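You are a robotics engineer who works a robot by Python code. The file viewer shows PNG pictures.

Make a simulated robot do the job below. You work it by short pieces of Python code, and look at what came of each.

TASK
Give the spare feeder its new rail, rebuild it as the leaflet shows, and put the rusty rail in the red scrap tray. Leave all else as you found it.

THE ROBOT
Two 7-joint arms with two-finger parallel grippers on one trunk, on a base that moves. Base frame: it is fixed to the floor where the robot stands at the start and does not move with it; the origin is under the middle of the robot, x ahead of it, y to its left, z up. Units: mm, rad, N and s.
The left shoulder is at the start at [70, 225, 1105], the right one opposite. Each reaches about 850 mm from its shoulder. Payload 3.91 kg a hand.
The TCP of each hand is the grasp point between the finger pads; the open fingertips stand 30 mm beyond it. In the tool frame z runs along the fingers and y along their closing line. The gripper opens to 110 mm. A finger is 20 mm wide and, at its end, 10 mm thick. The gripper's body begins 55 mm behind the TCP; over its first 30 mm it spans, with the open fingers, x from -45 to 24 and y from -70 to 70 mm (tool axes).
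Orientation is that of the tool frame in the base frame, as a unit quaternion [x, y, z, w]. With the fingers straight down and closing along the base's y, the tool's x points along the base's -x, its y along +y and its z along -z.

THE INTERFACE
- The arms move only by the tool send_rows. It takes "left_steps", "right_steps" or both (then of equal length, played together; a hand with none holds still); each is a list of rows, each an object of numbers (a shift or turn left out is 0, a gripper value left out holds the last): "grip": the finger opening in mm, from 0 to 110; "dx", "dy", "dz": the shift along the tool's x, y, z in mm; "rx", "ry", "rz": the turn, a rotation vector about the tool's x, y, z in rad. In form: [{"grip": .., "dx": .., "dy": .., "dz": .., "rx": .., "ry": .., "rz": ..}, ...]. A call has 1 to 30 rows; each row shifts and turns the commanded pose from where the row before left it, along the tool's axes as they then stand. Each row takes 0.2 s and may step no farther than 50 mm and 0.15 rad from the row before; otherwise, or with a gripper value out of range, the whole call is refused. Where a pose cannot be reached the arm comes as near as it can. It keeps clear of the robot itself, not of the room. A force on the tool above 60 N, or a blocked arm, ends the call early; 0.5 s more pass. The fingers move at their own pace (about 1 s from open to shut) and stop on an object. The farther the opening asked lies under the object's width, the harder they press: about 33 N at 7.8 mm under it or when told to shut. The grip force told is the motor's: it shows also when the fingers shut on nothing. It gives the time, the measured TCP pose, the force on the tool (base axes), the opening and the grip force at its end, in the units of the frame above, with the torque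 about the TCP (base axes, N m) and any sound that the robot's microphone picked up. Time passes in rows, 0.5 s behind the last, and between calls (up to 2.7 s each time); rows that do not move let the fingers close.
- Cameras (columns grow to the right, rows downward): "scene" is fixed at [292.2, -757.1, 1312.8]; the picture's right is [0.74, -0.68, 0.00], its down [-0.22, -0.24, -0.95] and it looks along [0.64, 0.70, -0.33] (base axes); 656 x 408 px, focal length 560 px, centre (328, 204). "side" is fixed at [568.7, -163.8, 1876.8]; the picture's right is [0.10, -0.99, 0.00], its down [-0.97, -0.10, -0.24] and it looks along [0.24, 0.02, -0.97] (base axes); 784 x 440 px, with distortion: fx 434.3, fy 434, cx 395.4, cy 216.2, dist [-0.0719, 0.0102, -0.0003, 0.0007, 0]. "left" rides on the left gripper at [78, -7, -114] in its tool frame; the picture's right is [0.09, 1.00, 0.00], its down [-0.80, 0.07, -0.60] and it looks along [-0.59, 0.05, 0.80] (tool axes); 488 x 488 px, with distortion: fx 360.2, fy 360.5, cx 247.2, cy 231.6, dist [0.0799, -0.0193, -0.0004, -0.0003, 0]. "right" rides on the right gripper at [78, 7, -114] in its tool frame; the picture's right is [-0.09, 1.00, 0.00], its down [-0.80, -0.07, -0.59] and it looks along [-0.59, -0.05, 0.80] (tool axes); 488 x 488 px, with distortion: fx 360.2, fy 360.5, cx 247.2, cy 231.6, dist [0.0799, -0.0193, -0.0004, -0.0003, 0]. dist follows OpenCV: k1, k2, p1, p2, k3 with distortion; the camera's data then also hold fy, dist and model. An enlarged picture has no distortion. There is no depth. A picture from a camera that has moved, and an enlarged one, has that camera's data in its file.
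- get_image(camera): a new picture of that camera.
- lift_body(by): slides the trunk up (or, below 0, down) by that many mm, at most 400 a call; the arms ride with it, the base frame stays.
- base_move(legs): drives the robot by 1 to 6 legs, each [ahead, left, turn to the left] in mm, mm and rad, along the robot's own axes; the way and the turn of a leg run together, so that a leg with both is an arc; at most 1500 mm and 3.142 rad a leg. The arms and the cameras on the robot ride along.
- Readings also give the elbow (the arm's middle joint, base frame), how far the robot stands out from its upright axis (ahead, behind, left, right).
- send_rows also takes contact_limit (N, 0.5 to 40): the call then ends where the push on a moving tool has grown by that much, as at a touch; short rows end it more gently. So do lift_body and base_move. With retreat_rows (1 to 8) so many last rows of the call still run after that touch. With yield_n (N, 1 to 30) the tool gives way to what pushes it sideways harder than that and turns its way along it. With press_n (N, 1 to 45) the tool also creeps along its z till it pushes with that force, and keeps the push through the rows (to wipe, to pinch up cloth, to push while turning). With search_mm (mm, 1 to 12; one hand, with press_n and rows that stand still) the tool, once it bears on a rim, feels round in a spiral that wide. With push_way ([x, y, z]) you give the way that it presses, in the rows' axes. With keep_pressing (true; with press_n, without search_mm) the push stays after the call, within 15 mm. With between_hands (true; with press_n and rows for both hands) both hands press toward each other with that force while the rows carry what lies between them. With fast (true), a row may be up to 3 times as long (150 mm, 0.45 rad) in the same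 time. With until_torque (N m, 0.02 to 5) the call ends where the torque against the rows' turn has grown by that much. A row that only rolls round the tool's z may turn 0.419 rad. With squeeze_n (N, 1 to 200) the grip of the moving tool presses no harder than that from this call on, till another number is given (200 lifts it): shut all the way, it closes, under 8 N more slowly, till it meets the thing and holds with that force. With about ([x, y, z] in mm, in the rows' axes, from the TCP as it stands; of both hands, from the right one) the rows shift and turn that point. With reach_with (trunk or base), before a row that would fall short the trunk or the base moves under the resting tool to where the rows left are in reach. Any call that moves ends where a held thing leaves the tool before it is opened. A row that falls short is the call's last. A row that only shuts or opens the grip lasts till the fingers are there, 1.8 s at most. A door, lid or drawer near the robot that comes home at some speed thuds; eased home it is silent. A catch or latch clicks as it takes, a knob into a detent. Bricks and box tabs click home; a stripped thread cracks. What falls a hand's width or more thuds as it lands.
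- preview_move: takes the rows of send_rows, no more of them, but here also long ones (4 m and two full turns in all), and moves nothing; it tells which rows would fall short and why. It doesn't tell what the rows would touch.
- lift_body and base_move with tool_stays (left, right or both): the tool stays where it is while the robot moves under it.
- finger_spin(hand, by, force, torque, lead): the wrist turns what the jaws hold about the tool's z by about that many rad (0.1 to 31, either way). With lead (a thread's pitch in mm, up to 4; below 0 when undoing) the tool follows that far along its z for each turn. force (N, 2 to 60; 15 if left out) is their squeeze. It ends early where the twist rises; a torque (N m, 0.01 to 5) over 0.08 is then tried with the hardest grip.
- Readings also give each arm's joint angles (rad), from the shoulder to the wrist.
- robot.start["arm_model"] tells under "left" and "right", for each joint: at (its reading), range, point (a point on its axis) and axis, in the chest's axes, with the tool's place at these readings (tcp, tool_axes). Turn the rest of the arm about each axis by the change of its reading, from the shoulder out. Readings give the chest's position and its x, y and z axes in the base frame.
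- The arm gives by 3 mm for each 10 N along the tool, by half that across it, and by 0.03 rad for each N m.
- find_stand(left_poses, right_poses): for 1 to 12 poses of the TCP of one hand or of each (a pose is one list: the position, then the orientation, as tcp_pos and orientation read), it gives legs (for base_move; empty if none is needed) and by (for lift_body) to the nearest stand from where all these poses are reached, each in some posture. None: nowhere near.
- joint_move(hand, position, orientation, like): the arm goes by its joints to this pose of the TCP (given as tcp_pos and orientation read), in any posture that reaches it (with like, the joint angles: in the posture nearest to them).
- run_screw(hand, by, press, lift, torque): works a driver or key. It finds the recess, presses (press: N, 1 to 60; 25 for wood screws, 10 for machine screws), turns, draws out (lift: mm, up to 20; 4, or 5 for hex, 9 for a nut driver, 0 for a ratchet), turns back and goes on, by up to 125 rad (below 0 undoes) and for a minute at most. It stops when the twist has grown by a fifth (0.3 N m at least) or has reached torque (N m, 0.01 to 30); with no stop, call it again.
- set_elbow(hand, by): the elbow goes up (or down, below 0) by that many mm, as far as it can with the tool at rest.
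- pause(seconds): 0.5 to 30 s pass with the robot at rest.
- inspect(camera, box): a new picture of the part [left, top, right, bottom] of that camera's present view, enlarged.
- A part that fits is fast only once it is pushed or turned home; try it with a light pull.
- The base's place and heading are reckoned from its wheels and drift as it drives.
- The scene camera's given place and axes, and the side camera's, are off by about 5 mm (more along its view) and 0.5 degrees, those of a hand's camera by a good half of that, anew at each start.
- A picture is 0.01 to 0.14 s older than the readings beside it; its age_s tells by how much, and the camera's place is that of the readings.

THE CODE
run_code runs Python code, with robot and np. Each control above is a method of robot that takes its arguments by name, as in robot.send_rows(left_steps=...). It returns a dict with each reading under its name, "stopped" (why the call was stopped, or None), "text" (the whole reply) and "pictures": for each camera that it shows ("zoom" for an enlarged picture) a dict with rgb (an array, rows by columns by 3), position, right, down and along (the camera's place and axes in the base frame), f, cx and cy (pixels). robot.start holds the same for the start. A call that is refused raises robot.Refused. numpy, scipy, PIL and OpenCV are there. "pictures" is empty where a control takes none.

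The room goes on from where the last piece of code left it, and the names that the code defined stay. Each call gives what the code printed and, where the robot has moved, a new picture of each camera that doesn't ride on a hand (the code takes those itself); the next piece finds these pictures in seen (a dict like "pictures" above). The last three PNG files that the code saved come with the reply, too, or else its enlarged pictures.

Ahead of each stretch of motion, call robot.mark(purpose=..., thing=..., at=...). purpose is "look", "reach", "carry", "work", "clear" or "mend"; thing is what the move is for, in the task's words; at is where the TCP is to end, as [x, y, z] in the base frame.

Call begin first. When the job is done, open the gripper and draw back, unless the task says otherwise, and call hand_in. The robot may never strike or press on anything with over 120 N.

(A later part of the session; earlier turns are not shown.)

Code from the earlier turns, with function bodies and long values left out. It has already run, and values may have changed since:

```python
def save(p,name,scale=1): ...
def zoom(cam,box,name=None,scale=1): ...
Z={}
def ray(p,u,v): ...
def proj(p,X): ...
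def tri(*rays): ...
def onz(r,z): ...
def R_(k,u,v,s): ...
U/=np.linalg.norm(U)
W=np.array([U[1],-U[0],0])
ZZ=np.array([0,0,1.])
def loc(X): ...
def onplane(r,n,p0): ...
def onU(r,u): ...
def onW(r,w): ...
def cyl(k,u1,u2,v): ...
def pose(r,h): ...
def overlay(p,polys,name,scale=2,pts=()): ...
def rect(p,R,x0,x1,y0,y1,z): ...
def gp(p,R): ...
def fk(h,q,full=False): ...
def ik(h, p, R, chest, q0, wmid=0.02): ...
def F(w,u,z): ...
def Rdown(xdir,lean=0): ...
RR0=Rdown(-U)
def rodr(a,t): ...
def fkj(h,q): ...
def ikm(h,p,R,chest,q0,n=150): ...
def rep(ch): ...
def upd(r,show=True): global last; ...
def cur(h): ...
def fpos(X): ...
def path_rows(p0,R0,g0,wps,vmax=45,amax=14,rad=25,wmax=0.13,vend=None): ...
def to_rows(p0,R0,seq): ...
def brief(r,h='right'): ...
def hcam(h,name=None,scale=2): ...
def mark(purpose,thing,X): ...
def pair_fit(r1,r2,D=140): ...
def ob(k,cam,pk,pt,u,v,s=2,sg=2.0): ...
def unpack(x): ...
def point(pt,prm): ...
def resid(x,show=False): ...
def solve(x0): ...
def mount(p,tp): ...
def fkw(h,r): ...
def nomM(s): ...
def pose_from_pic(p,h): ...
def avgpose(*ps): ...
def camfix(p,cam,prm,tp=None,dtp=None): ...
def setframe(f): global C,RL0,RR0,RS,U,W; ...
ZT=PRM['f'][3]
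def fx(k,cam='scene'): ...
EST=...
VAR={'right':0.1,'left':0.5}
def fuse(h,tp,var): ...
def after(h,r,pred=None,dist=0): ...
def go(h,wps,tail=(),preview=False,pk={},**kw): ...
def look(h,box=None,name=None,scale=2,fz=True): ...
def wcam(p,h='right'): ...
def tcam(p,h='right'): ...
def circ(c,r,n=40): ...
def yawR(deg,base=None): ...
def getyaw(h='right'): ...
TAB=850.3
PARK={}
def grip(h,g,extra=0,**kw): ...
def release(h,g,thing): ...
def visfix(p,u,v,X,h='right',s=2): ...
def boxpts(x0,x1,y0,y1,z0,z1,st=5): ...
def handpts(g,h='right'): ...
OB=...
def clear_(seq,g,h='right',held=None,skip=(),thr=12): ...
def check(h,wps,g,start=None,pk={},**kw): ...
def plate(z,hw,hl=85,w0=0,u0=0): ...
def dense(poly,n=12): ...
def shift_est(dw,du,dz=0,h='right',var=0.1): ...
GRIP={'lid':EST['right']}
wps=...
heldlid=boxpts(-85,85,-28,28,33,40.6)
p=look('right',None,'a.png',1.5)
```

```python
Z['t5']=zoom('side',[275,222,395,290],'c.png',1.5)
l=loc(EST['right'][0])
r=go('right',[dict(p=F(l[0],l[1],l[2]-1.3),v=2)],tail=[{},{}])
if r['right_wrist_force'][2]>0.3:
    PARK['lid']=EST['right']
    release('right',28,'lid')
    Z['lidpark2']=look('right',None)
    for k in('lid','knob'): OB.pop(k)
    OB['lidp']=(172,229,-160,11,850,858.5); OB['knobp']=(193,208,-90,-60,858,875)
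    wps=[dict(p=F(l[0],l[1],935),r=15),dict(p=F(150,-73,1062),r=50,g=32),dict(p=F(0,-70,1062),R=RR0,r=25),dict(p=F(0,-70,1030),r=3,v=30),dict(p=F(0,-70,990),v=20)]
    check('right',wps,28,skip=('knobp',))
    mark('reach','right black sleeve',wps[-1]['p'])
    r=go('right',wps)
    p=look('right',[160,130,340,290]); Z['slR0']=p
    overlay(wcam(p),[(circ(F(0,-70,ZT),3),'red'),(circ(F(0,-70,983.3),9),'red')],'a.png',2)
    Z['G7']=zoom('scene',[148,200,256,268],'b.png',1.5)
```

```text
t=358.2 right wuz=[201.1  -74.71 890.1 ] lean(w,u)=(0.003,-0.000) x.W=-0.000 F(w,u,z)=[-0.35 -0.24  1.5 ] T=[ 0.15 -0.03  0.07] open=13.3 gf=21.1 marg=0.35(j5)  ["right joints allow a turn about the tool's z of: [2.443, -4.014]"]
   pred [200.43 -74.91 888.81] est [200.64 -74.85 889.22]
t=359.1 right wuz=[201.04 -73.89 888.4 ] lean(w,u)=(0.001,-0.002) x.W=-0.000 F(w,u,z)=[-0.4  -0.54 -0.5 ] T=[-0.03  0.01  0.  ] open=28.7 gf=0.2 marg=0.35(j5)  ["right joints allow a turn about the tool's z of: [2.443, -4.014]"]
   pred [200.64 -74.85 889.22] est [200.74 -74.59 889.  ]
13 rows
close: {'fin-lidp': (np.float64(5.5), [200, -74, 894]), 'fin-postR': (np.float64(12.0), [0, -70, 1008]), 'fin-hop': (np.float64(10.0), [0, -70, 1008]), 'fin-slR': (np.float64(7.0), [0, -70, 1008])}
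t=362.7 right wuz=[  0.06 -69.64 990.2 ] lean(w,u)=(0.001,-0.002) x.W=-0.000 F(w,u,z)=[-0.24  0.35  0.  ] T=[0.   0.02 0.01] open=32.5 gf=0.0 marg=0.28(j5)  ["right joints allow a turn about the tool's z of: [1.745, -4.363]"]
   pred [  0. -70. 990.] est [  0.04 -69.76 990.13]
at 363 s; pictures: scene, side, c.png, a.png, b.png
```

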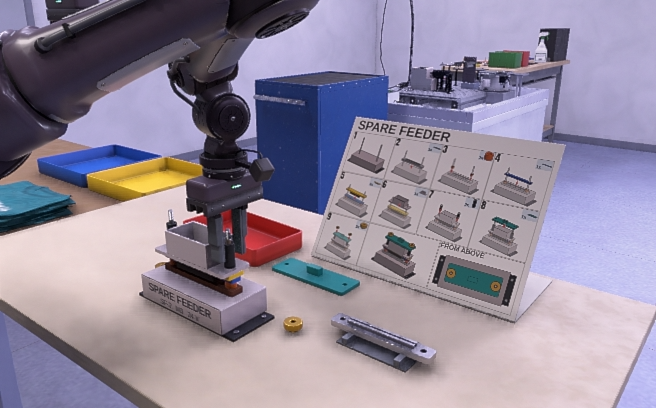

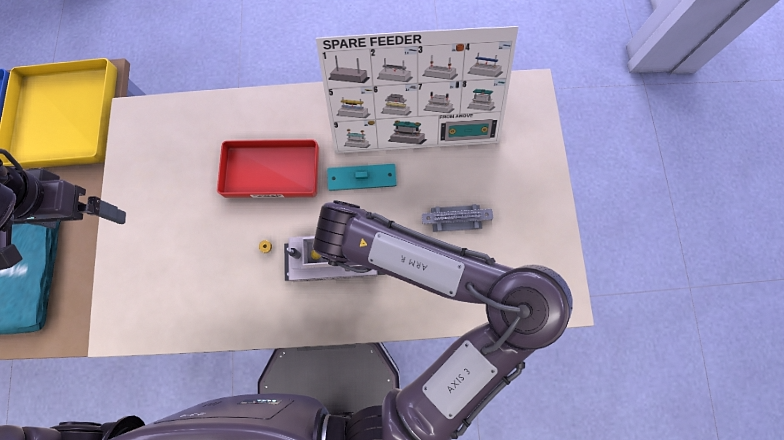

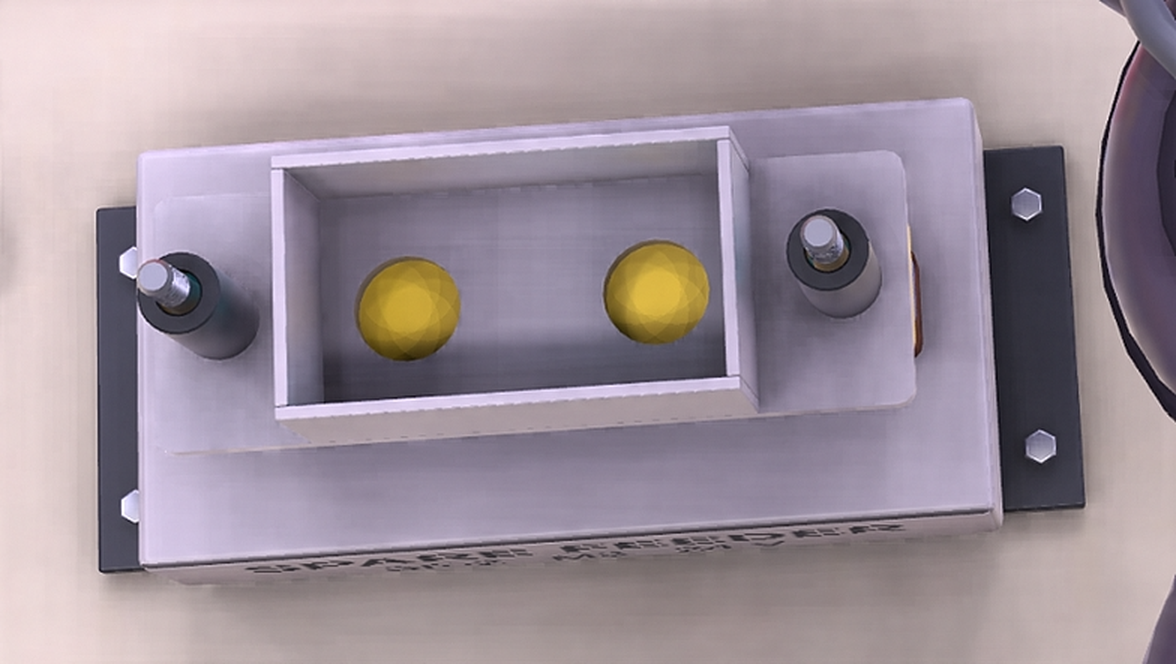

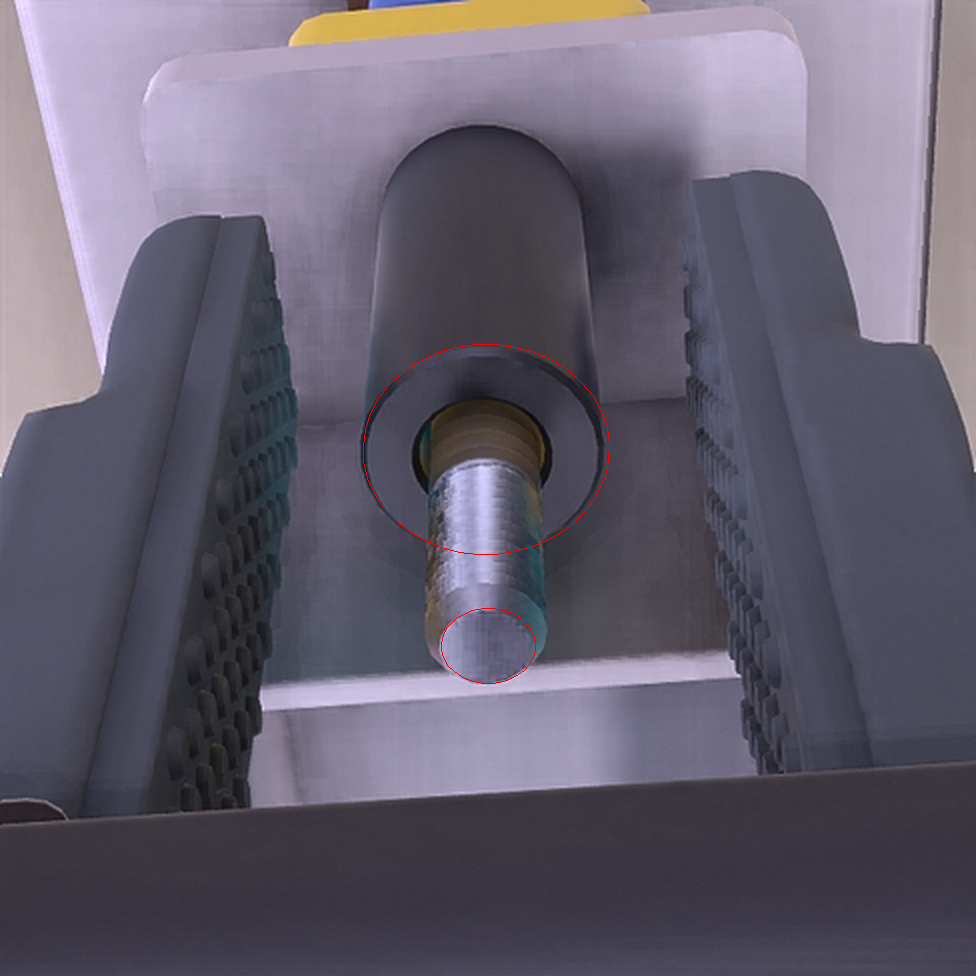

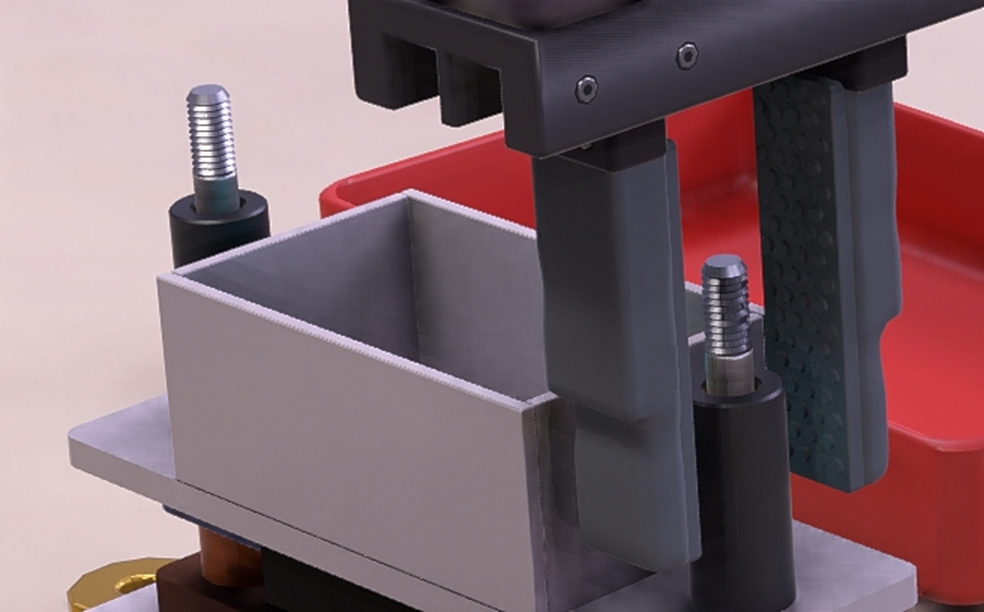

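```python
TAB=850.0
wps=[dict(p=F(0,-70,1076),R=RR0,v=22,r=14),dict(p=F(-25,-150,1055),r=40),dict(p=F(-35,-165,915),r=8),dict(p=F(-35,-165,TAB+47.1-0.9),v=8)]
def cylpts(r,z0,z1,x=0): return np.array([[x+r*np.cos(a),r*np.sin(a),z] for a in np.linspace(0,6.28,16) for z in np.linspace(z0,z1,9)])
check('right',wps,18,held=cylpts(9,7,47),skip=('slR',))
pv=robot.preview_move(right_steps=to_rows(*EST['right'],path_rows(*EST['right'],None,wps)))['text']; print(pv)
if 'every row' in pv:
    r=grip('right',0,squeeze_n=25); GRIP['slR']=EST['right']
    Z['slR1']=look('right',[160,130,340,290])
    mark('carry','right black sleeve',wps[-1]['p'])
    r=go('right',wps,tail=[{},{}])
    p=look('right',[160,130,340,290],'a.png',1.5); Z['slRpark']=p
    Z['G8']=zoom('scene',[200,290,320,380],'b.png',1.5)
```

```text
13 rows
close: {'fin-postR': (np.float64(4.9), [0, -70, 995]), 'fin-hop': (np.float64(10.0), [0, -70, 1012]), 'held-postR': (np.float64(3.3), [0, -70, 995]), 'held-yellow': (np.float64(11.9), [0, -70, 995]), 'held-hopf': (np.float64(5.9), [0, -70, 995]), 'held-hop': (np.float64(11.2), [0, -70, 1023]), 'held-table': (np.float64(0.0), [-35, -165, 896])}
every row is in reach
t=364.3 right wuz=[  0.21 -69.36 989.8 ] lean(w,u)=(-0.004,-0.001) x.W=-0.001 F(w,u,z)=[-0.12 -1.3   0.8 ] T=[ 0.   -0.04  0.02] open=16.9 gf=22.3 marg=0.28(j5)  ["right joints allow a turn about the tool's z of: [1.745, -4.363]"]
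   pred [  0.04 -70.05 990.16] est [  0.09 -69.84 990.05]
t=367.3 right wuz=[ -35.56 -165.49  897.5 ] lean(w,u)=(-0.002,-0.001) x.W=0.001 F(w,u,z)=[ 0.25  1.48 -1.  ] T=[-0.01  0.    0.03] open=16.9 gf=22.6 marg=0.26(j5)  ["right joints allow a turn about the tool's z of: [2.094, -3.84]"]
   pred [ -35.  -165.   896.2] est [ -35.27 -165.24  896.84]
at 367 s; pictures: scene, side, a.png, b.png
```

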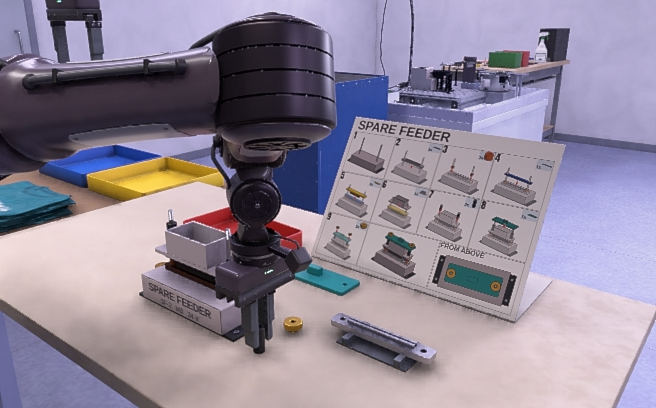

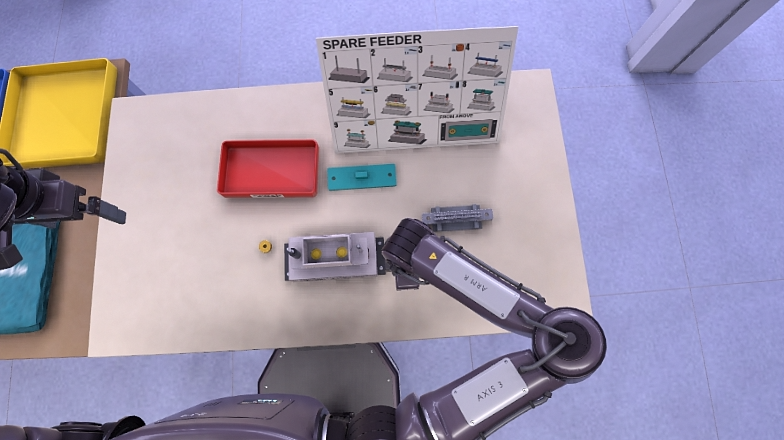

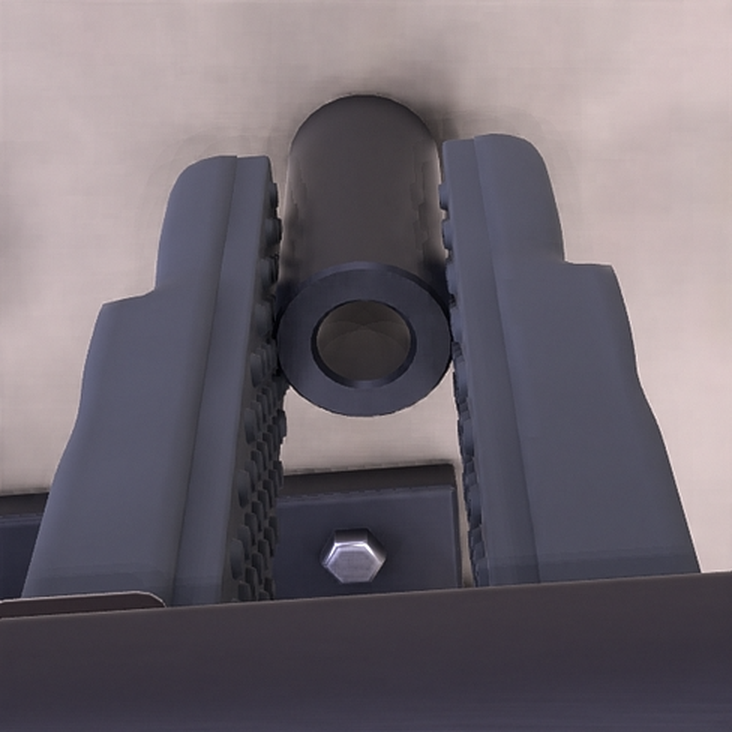

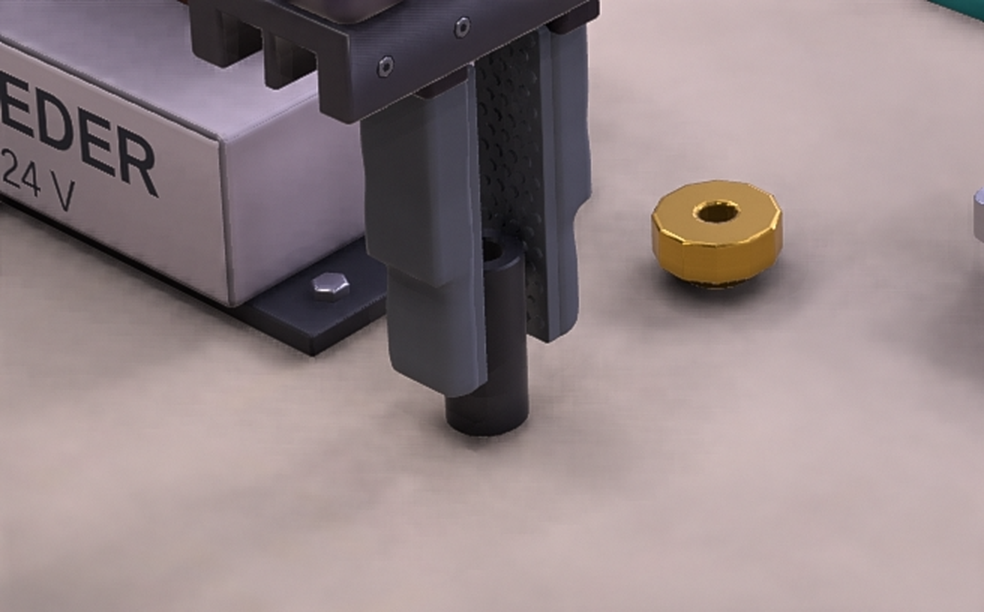

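```python
def setdown(h='right',d=4,lim=2.0,v=1.5):
    p0,R0=EST[h]; n=int(np.ceil(d/v)); dz=R0.inv().apply([0,0,-v])
    rows=[dict(dx=float(dz[0]),dy=float(dz[1]),dz=float(dz[2]))]*n
    r=robot.send_rows(**{h+'_steps':rows},contact_limit=lim); upd(r); m=pose(r,h)
    EST[h]=(np.array([p0[0],p0[1],m[0][2]]),R0); VAR[h]+=0.05; fuse(h,m,0.7)
    p,R=pose(r,h); print('setdown',loc(EST[h][0]),r[h+'_wrist_force'],(r['stopped'] or 'NO CONTACT')[:40]); return r
r=setdown()
if r['stopped']:
    PARK['slR']=EST['right']; l=loc(EST['right'][0])
    release('right',32,'right black sleeve')
    Z['slRpark2']=look('right',[160,130,340,290],'c.png',1.2)
    OB.pop('slR'); OB['slRp']=(-44,-26,-174,-156,850,890)
    wps=[dict(p=F(l[0],l[1],945),r=10),dict(p=F(-25,-140,1058),r=45),dict(p=F(0,70,1066),R=RR0,r=25),dict(p=F(0,70,1030),r=3,v=30),dict(p=F(0,70,990),v=20)]
    check('right',wps,32)
    pv=robot.preview_move(right_steps=to_rows(*EST['right'],path_rows(*EST['right'],None,wps)))['text']; print(pv)
    if 'every row' in pv:
        mark('reach','left black sleeve',wps[-1]['p'])
        r=go('right',wps)
        p=look('right',[160,130,340,290]); Z['slL0']=p
        overlay(wcam(p),[(circ(F(0,70,ZT),3),'red'),(circ(F(0,70,983.3),9),'red')],'a.png',2)
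```

```text
setdown [ -34.83 -165.43  895.7 ] [-1.0, 0.2, -0.6] stopped in row 2 (right hand): the force
t=369.0 right wuz=[ -33.89 -166.39  896.  ] lean(w,u)=(-0.004,-0.001) x.W=0.001 F(w,u,z)=[0.48 0.43 0.  ] T=[0.01 0.01 0.01] open=32.1 gf=0.0 marg=0.25(j5)  ["right joints allow a turn about the tool's z of: [2.094, -3.84]"]
   pred [ -34.83 -165.43  895.7 ] est [ -34.6  -165.66  895.77]
14 rows
close: {'fin-slRp': (np.float64(6.8), [-34, -165, 901]), 'fin-postL': (np.float64(12.0), [0, 70, 1008]), 'fin-hop': (np.float64(10.0), [0, 70, 1008]), 'fin-slL': (np.float64(7.0), [0, 70, 1008])}
every row is in reach
t=372.2 right wuz=[ -0.08  71.42 988.4 ] lean(w,u)=(0.000,0.000) x.W=0.001 F(w,u,z)=[-0.61  0.    0.8 ] T=[-0.01 -0.03  0.02] open=32.1 gf=0.0 marg=0.33(j5)  ["right joints allow a turn about the tool's z of: [1.396, -4.887]"]
   pred [ -0.  70. 990.] est [ -0.06  71.02 988.85]
at 372 s; pictures: scene, side, c.png, a.png
```

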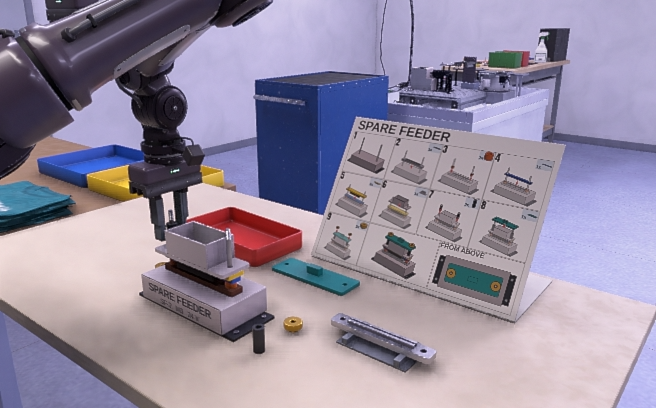

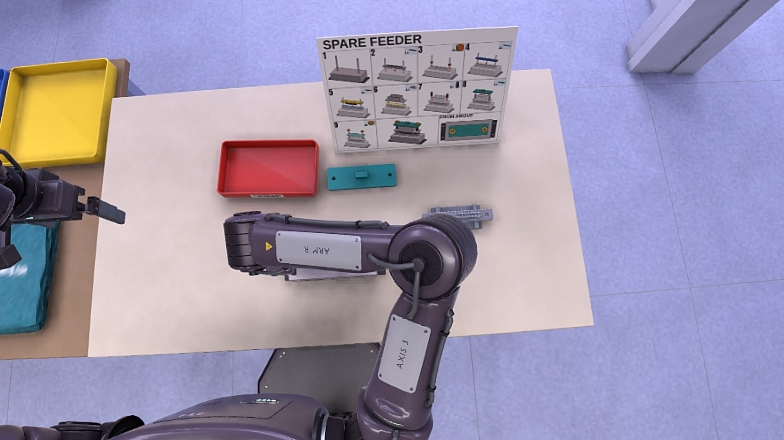

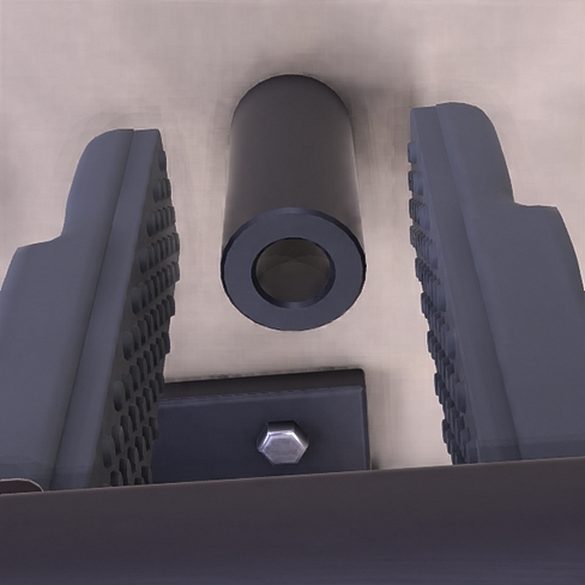

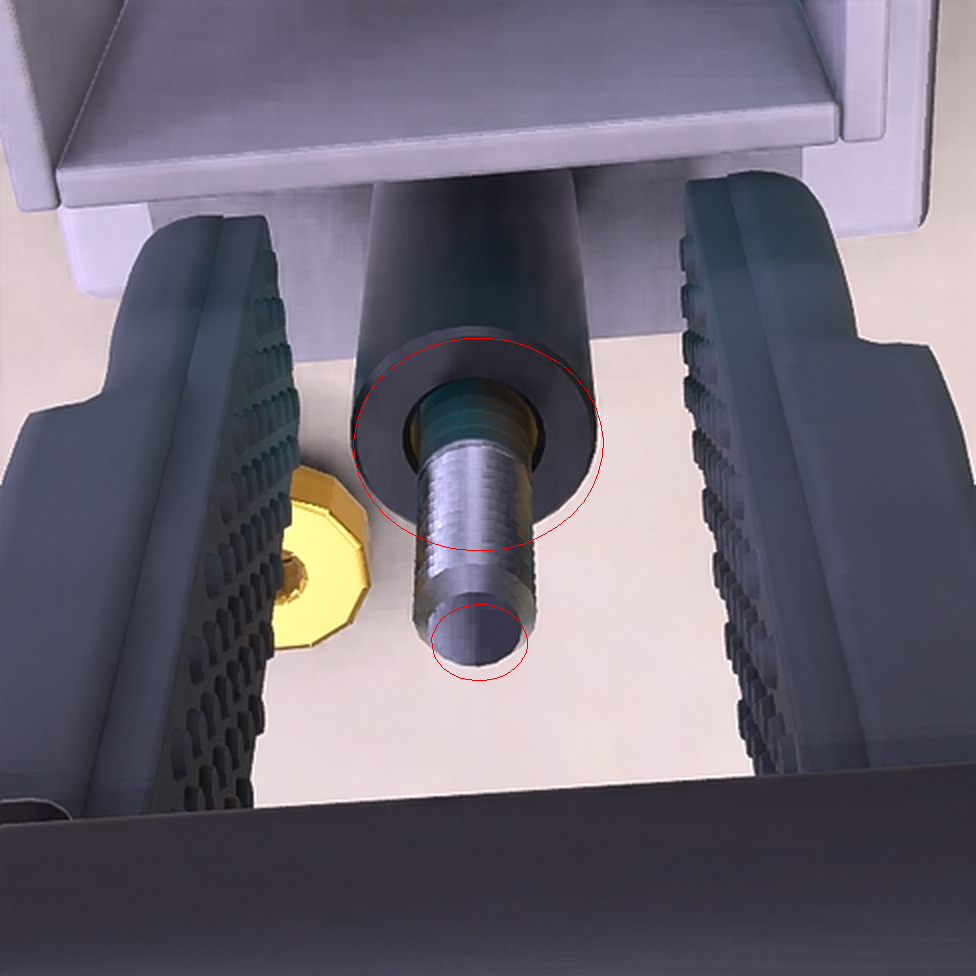

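```python
shift_est(0,0,0.6)
visfix(Z['slL0'],476,630,F(0,70,ZT))
r=go('right',[dict(p=F(0,70,990),R=RR0,g=26,v=5)],tail=[{'grip':0}],squeeze_n=25); GRIP['slL']=EST['right']
Z['slL1']=look('right',[160,130,340,290],'c.png',1.2)
wps=[dict(p=F(0,70,1076),R=RR0,v=22,r=14),dict(p=F(-64,148,1060),r=40),dict(p=F(-70,155,915),r=8),dict(p=F(-70,155,TAB+47+1.5),v=10)]
check('right',wps,18,held=cylpts(9,7,47),skip=('slL',))
pv=robot.preview_move(right_steps=to_rows(*EST['right'],path_rows(*EST['right'],None,wps)))['text']; print(pv)
if 'every row' in pv and np.linalg.norm(r['right_wrist_force'])<4:
    mark('carry','left black sleeve',F(-70,155,TAB+47))
    r=go('right',wps)
    r=setdown(d=6)
    p=look('right',[160,130,340,290],'a.png',1.2); Z['slLpark']=p
```

```text
vis corr [-0.18  0.62] est [ -0.6   71.79 989.53]
t=373.1 right wuz=[ -1.1   69.06 990.9 ] lean(w,u)=(0.005,0.004) x.W=0.001 F(w,u,z)=[ 0.08 -0.12 -0.6 ] T=[-0.   -0.02 -0.03] open=17.3 gf=15.1 marg=0.33(j5)  ["right joints allow a turn about the tool's z of: [1.396, -4.887]"]
   pred [ -0.  70. 990.] est [ -0.17  69.85 990.14]
13 rows
close: {'fin-postL': (np.float64(4.9), [0, 69, 995]), 'fin-hop': (np.float64(9.7), [0, 69, 995]), 'held-postL': (np.float64(3.3), [0, 69, 995]), 'held-yellow': (np.float64(11.8), [0, 69, 995]), 'held-hopf': (np.float64(5.8), [0, 69, 995]), 'held-hop': (np.float64(10.7), [0, 69, 995]), 'held-table': (np.float64(1.2), [-69, 155, 898])}
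every row is in reach
t=376.8 right wuz=[-69.15 153.79 899.1 ] lean(w,u)=(-0.000,-0.003) x.W=-0.001 F(w,u,z)=[-0.05  0.31 -0.1 ] T=[-0.01 -0.01  0.  ] open=17.1 gf=22.2 marg=0.43(j2)  ["right joints allow a turn about the tool's z of: [1.222, -2.967]"]
   pred [-70.  155.  898.5] est [-69.59 154.42 898.79]
setdown [-69.6  154.69 898.7 ] [0.3, 0.1, -0.7] stopped in row 4 (right hand): the force
at 378 s; pictures: scene, side, c.png, a.png
```

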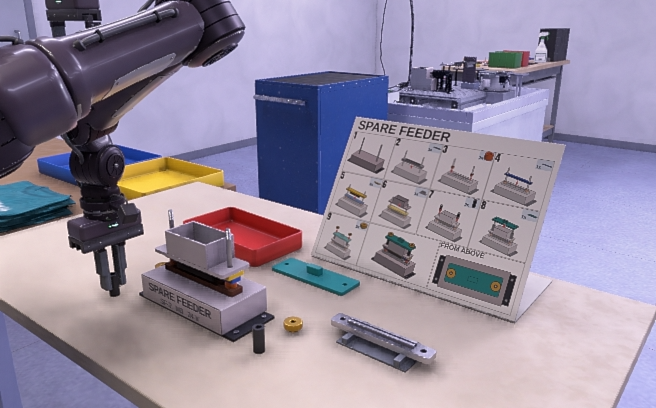

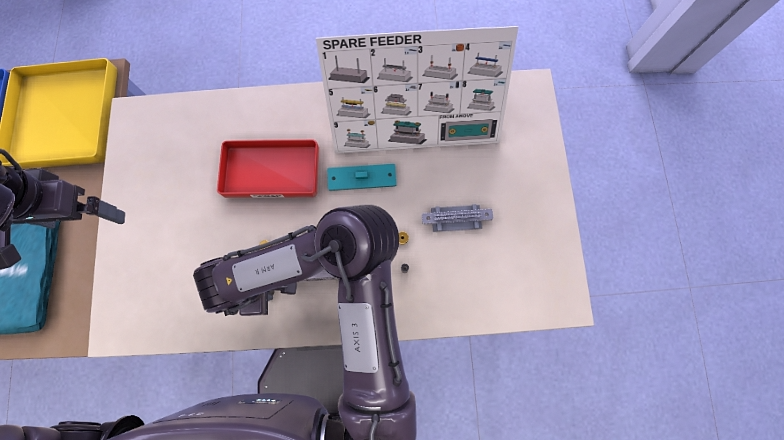

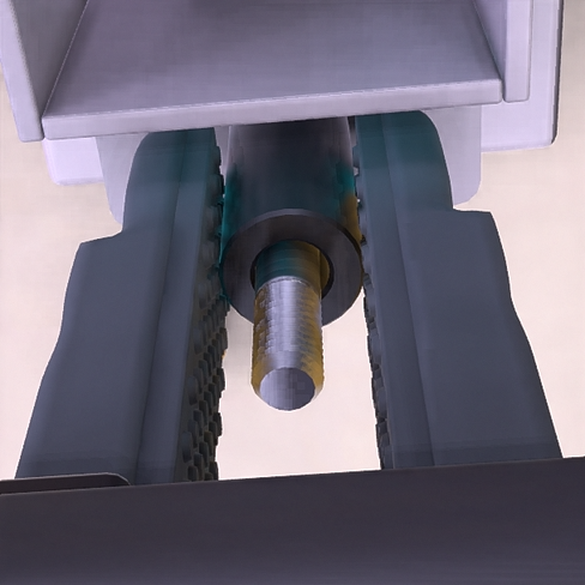

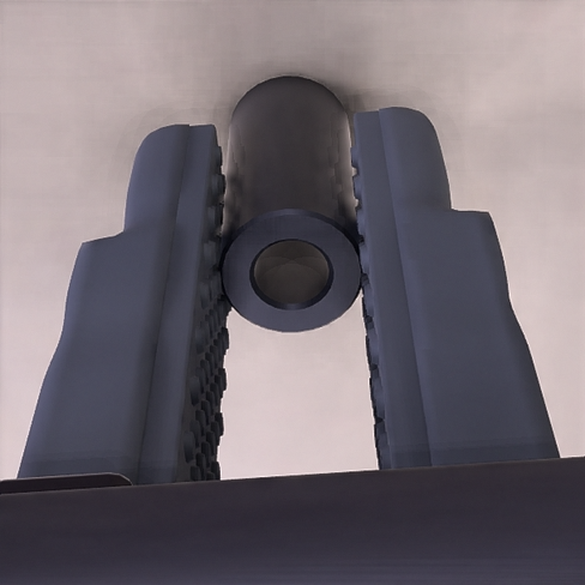

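```python
print(loc(pose_from_pic(Z['slLpark'],'right')[0]),loc(EST['right'][0]))
g=zoom('scene',[85,255,150,305]); l=loc(EST['right'][0])
overlay(fx(g),[(circ(F(l[0],l[1],850),8.9),'red')],'a.png',2)
g=zoom('scene',[230,315,295,365]); l=loc(PARK['slR'][0])
overlay(fx(g),[(circ(F(l[0],l[1],850),8.9),'red')],'b.png',2)
```

```text
[-69.79 154.42 896.82] [-69.65 154.62 898.21]
at 378 s; pictures: a.png, b.png
```

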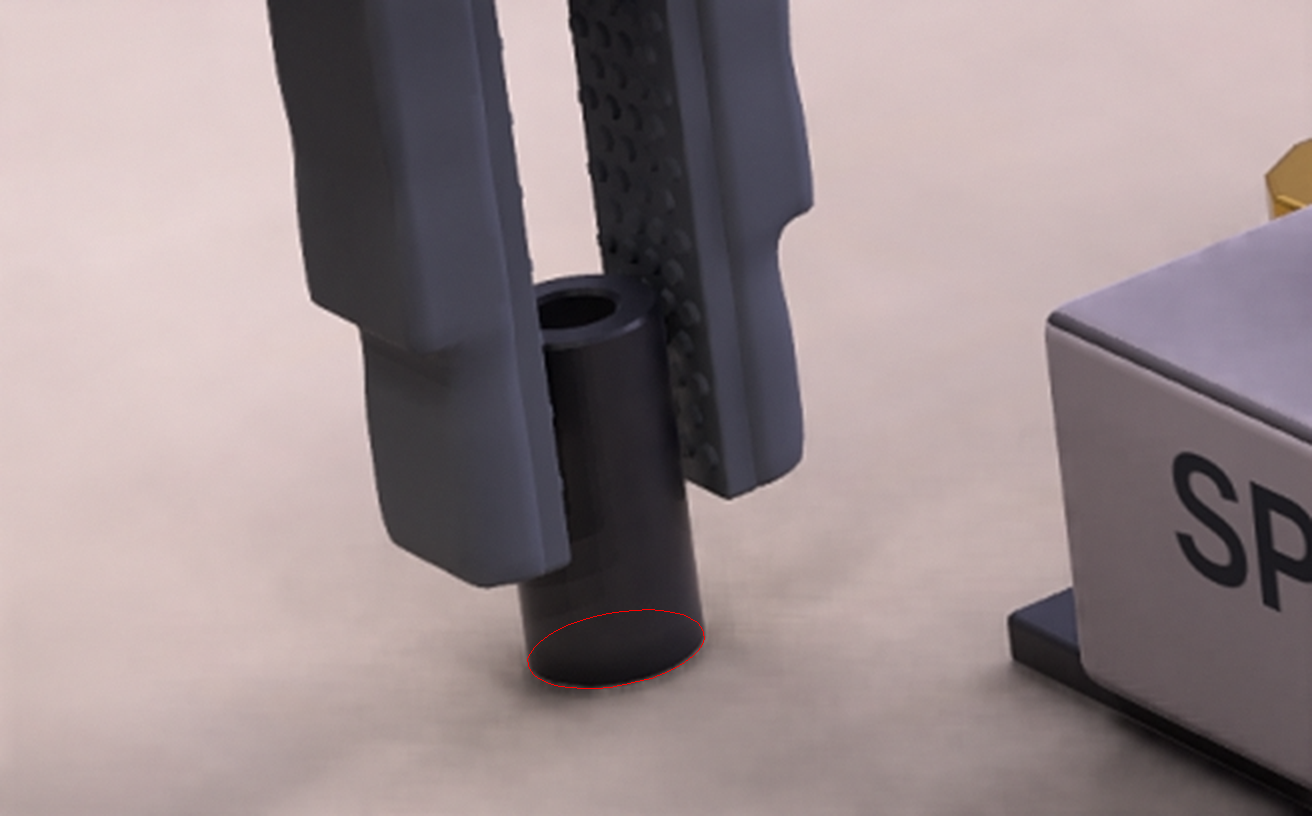

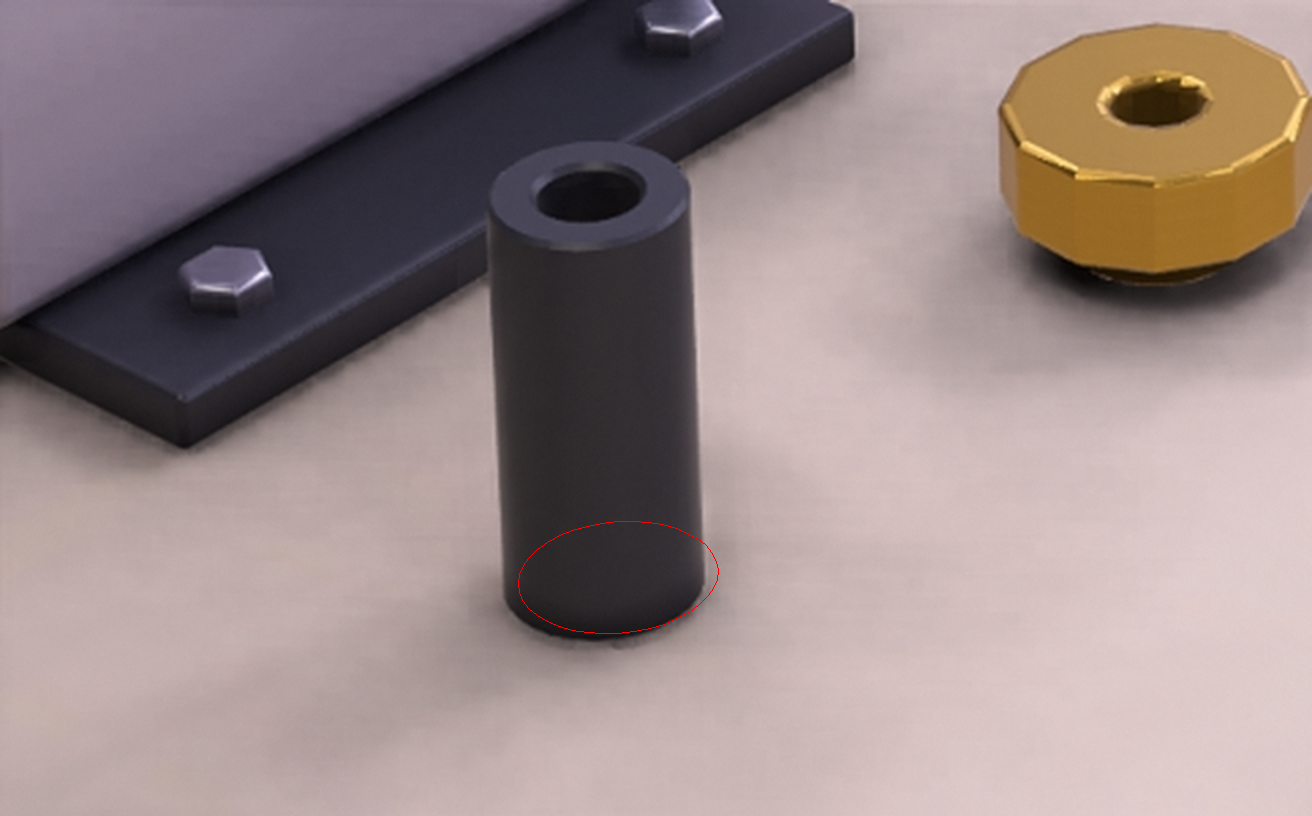

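```python
EST['right']=(np.r_[EST['right'][0][:2],897.3],EST['right'][1])
PARK['slL']=EST['right']; l=loc(EST['right'][0])
release('right',32,'left black sleeve')
Z['slLpark2']=look('right',[160,130,340,290],'c.png',1.0)
OB.pop('slL'); OB['slLp']=(-79,-61,146,164,850,890)
wps=[dict(p=F(l[0],l[1],945),r=10),dict(p=F(-62,140,1060),r=45,g=74),dict(p=F(0,0,1066),R=RR0,r=25),dict(p=F(0,0,1028),r=3,v=30),dict(p=F(0,0,985),v=20)]
check('right',wps,32)
pv=robot.preview_move(right_steps=to_rows(*EST['right'],path_rows(*EST['right'],None,wps)))['text']; print(pv)
if 'every row' in pv:
    mark('reach','hopper',wps[-1]['p'])
    r=go('right',wps)
    p=look('right'); Z['hop0']=p
    overlay(wcam(p),[(circ(F(0,-70,ZT),3),'red'),(dense(plate(983.3,28,50)),'red'),(circ(F(0,-28,943),12),'red'),(circ(F(0,28,943),12),'red')],'a.png',2)
    Z['G7']=zoom('scene',[148,200,256,268],'b.png',1.5)
```

```text
t=378.8 right wuz=[-69.47 155.46 899.2 ] lean(w,u)=(-0.000,-0.006) x.W=0.001 F(w,u,z)=[-0.46  0.28  0.6 ] T=[-0.   -0.01 -0.02] open=31.9 gf=0.1 marg=0.43(j2)  ["right joints allow a turn about the tool's z of: [1.222, -3.142]"]
   pred [-69.65 154.62 897.3 ] est [-69.61 154.82 897.74]
13 rows
close: {'fin-slLp': (np.float64(6.6), [-69, 154, 902]), 'fin-hop': (np.float64(8.0), [0, 0, 1012])}
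every row is in reach
t=381.9 right wuz=[ -0.81  -2.01 983.1 ] lean(w,u)=(-0.000,-0.003) x.W=0.001 F(w,u,z)=[0.13 0.18 0.2 ] T=[-0.03 -0.01  0.03] open=74.5 gf=0.0 marg=0.33(j5)  ["right joints allow a turn about the tool's z of: [1.571, -4.538]"]
   pred [  0.   0. 985.] est [ -0.49  -1.22 983.85]
at 382 s; pictures: scene, side, c.png, a.png, b.png
```

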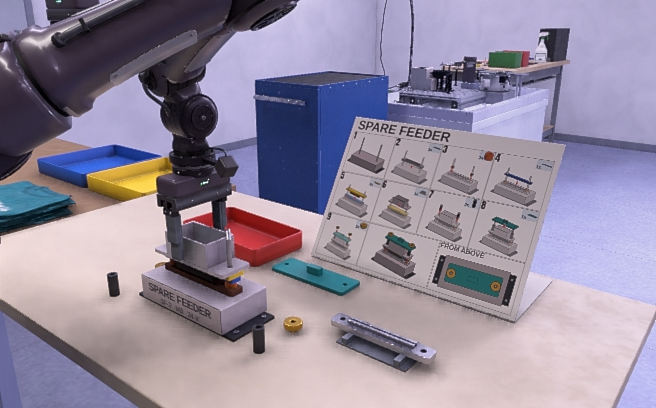

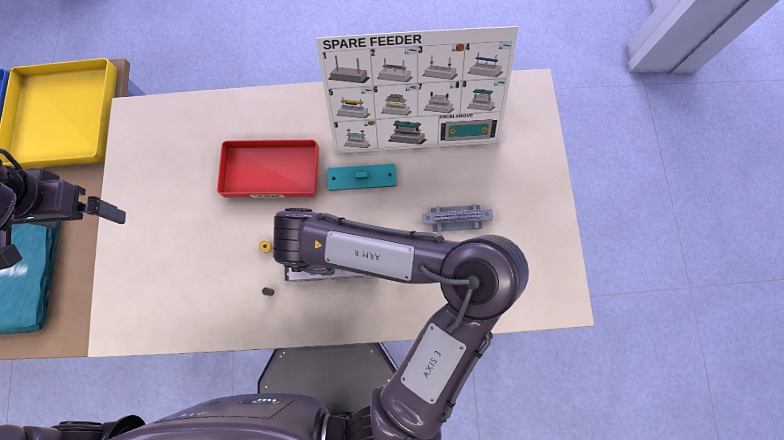

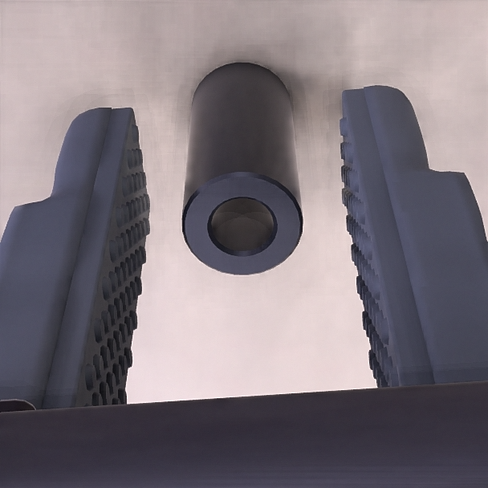

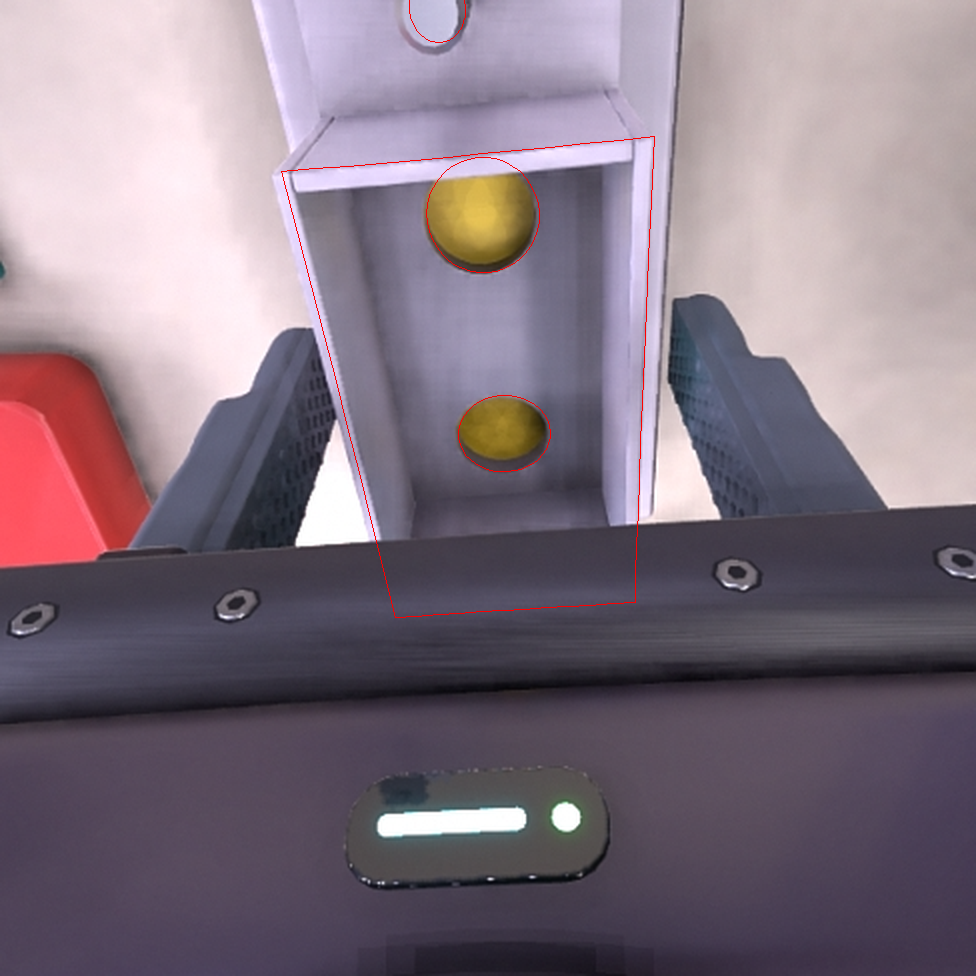

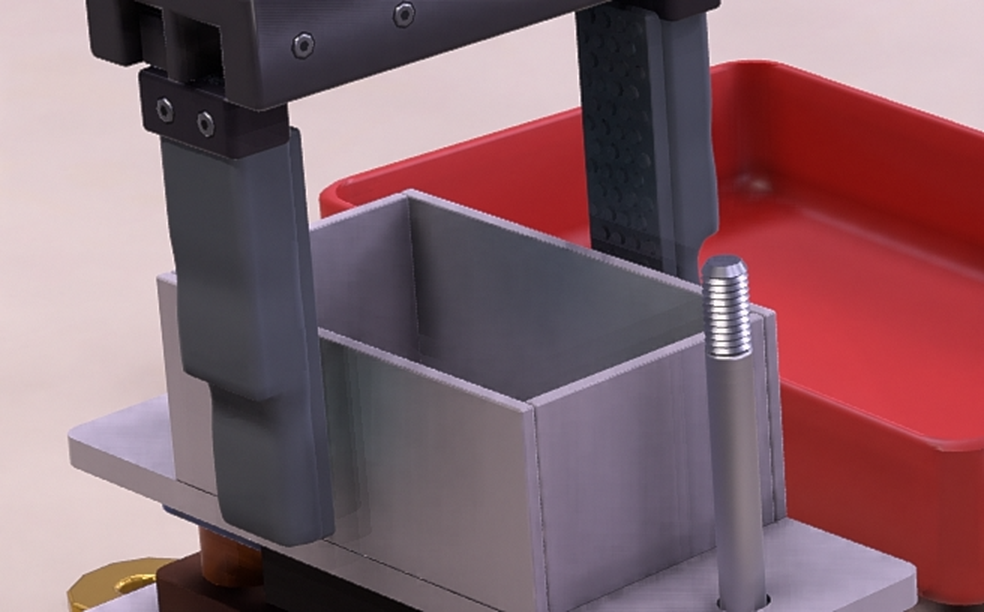

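```python
shift_est(-0.5,0.2)
r=go('right',[dict(p=F(0,0,984.5),R=RR0,g=62,v=5)],tail=[{'grip':0}],squeeze_n=22); GRIP['hop']=EST['right']
p=look('right'); Z['hop1']=p
overlay(wcam(p),[(circ(F(0,-70,ZT),3),'red'),(dense(plate(983.3,28,50)),'red'),(circ(F(0,-28,943),12),'red'),(circ(F(0,28,943),12),'red')],'a.png',2)
wps=[dict(p=F(0,0,1078),R=RR0,v=20,r=15),dict(p=F(112,-68,1066),r=45),dict(p=F(112,-70,915),r=8),dict(p=F(112,-70,TAB+47.5+1.5),v=10)]
heldhop=np.vstack([boxpts(-85,85,-28,28,41.5,47.5),boxpts(-50,50,-28,28,1,41.5)])
check('right',wps,56,held=heldhop,skip=('hop','hopf'))
pv=robot.preview_move(right_steps=to_rows(*EST['right'],path_rows(*EST['right'],None,wps)))['text']; print(pv)
if 'every row' in pv and np.linalg.norm(r['right_wrist_force'])<4 and r['right_gripper_width']>50:
    mark('carry','hopper',F(112,-70,TAB+47.5))
    r=go('right',wps)
    r=setdown(d=6,lim=2.5)
    p=look('right',None,'b.png',1.2); Z['hoppark']=p
    Z['G7']=zoom('scene',[148,230,256,298],'c.png',1.5)
```

```text
t=383.3 right wuz=[  1.17   0.08 985.1 ] lean(w,u)=(0.003,0.003) x.W=-0.000 F(w,u,z)=[ 0.16 -0.23  2.5 ] T=[0.04 0.01 0.01] open=57.2 gf=18.7 marg=0.33(j5)  ["right joints allow a turn about the tool's z of: [1.571, -4.538]"]
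   pred [ -0.   -0.  984.5] est [  0.18   0.01 984.59]
15 rows
close: {'held-postR': (np.float64(0.0), [0, 0, 989]), 'held-postL': (np.float64(0.0), [0, 0, 989]), 'held-yellow': (np.float64(5.3), [0, 0, 989]), 'held-table': (np.float64(1.2), [112, -70, 899])}
every row is in reach
t=387.3 right wuz=[112.47 -69.14 898.5 ] lean(w,u)=(0.003,0.003) x.W=-0.000 F(w,u,z)=[-0.46  0.28  0.2 ] T=[ 0.04 -0.01 -0.01] open=57.2 gf=19.3 marg=0.37(j3)  ["right joints allow a turn about the tool's z of: [2.094, -4.189]"]
   pred [112. -70. 899.] est [112.24 -69.56 898.74]
setdown [112.73 -68.8  898.3 ] [-0.4, -0.6, -0.7] stopped in row 4 (right hand): the force
at 389 s; pictures: scene, side, a.png, b.png, c.png
```

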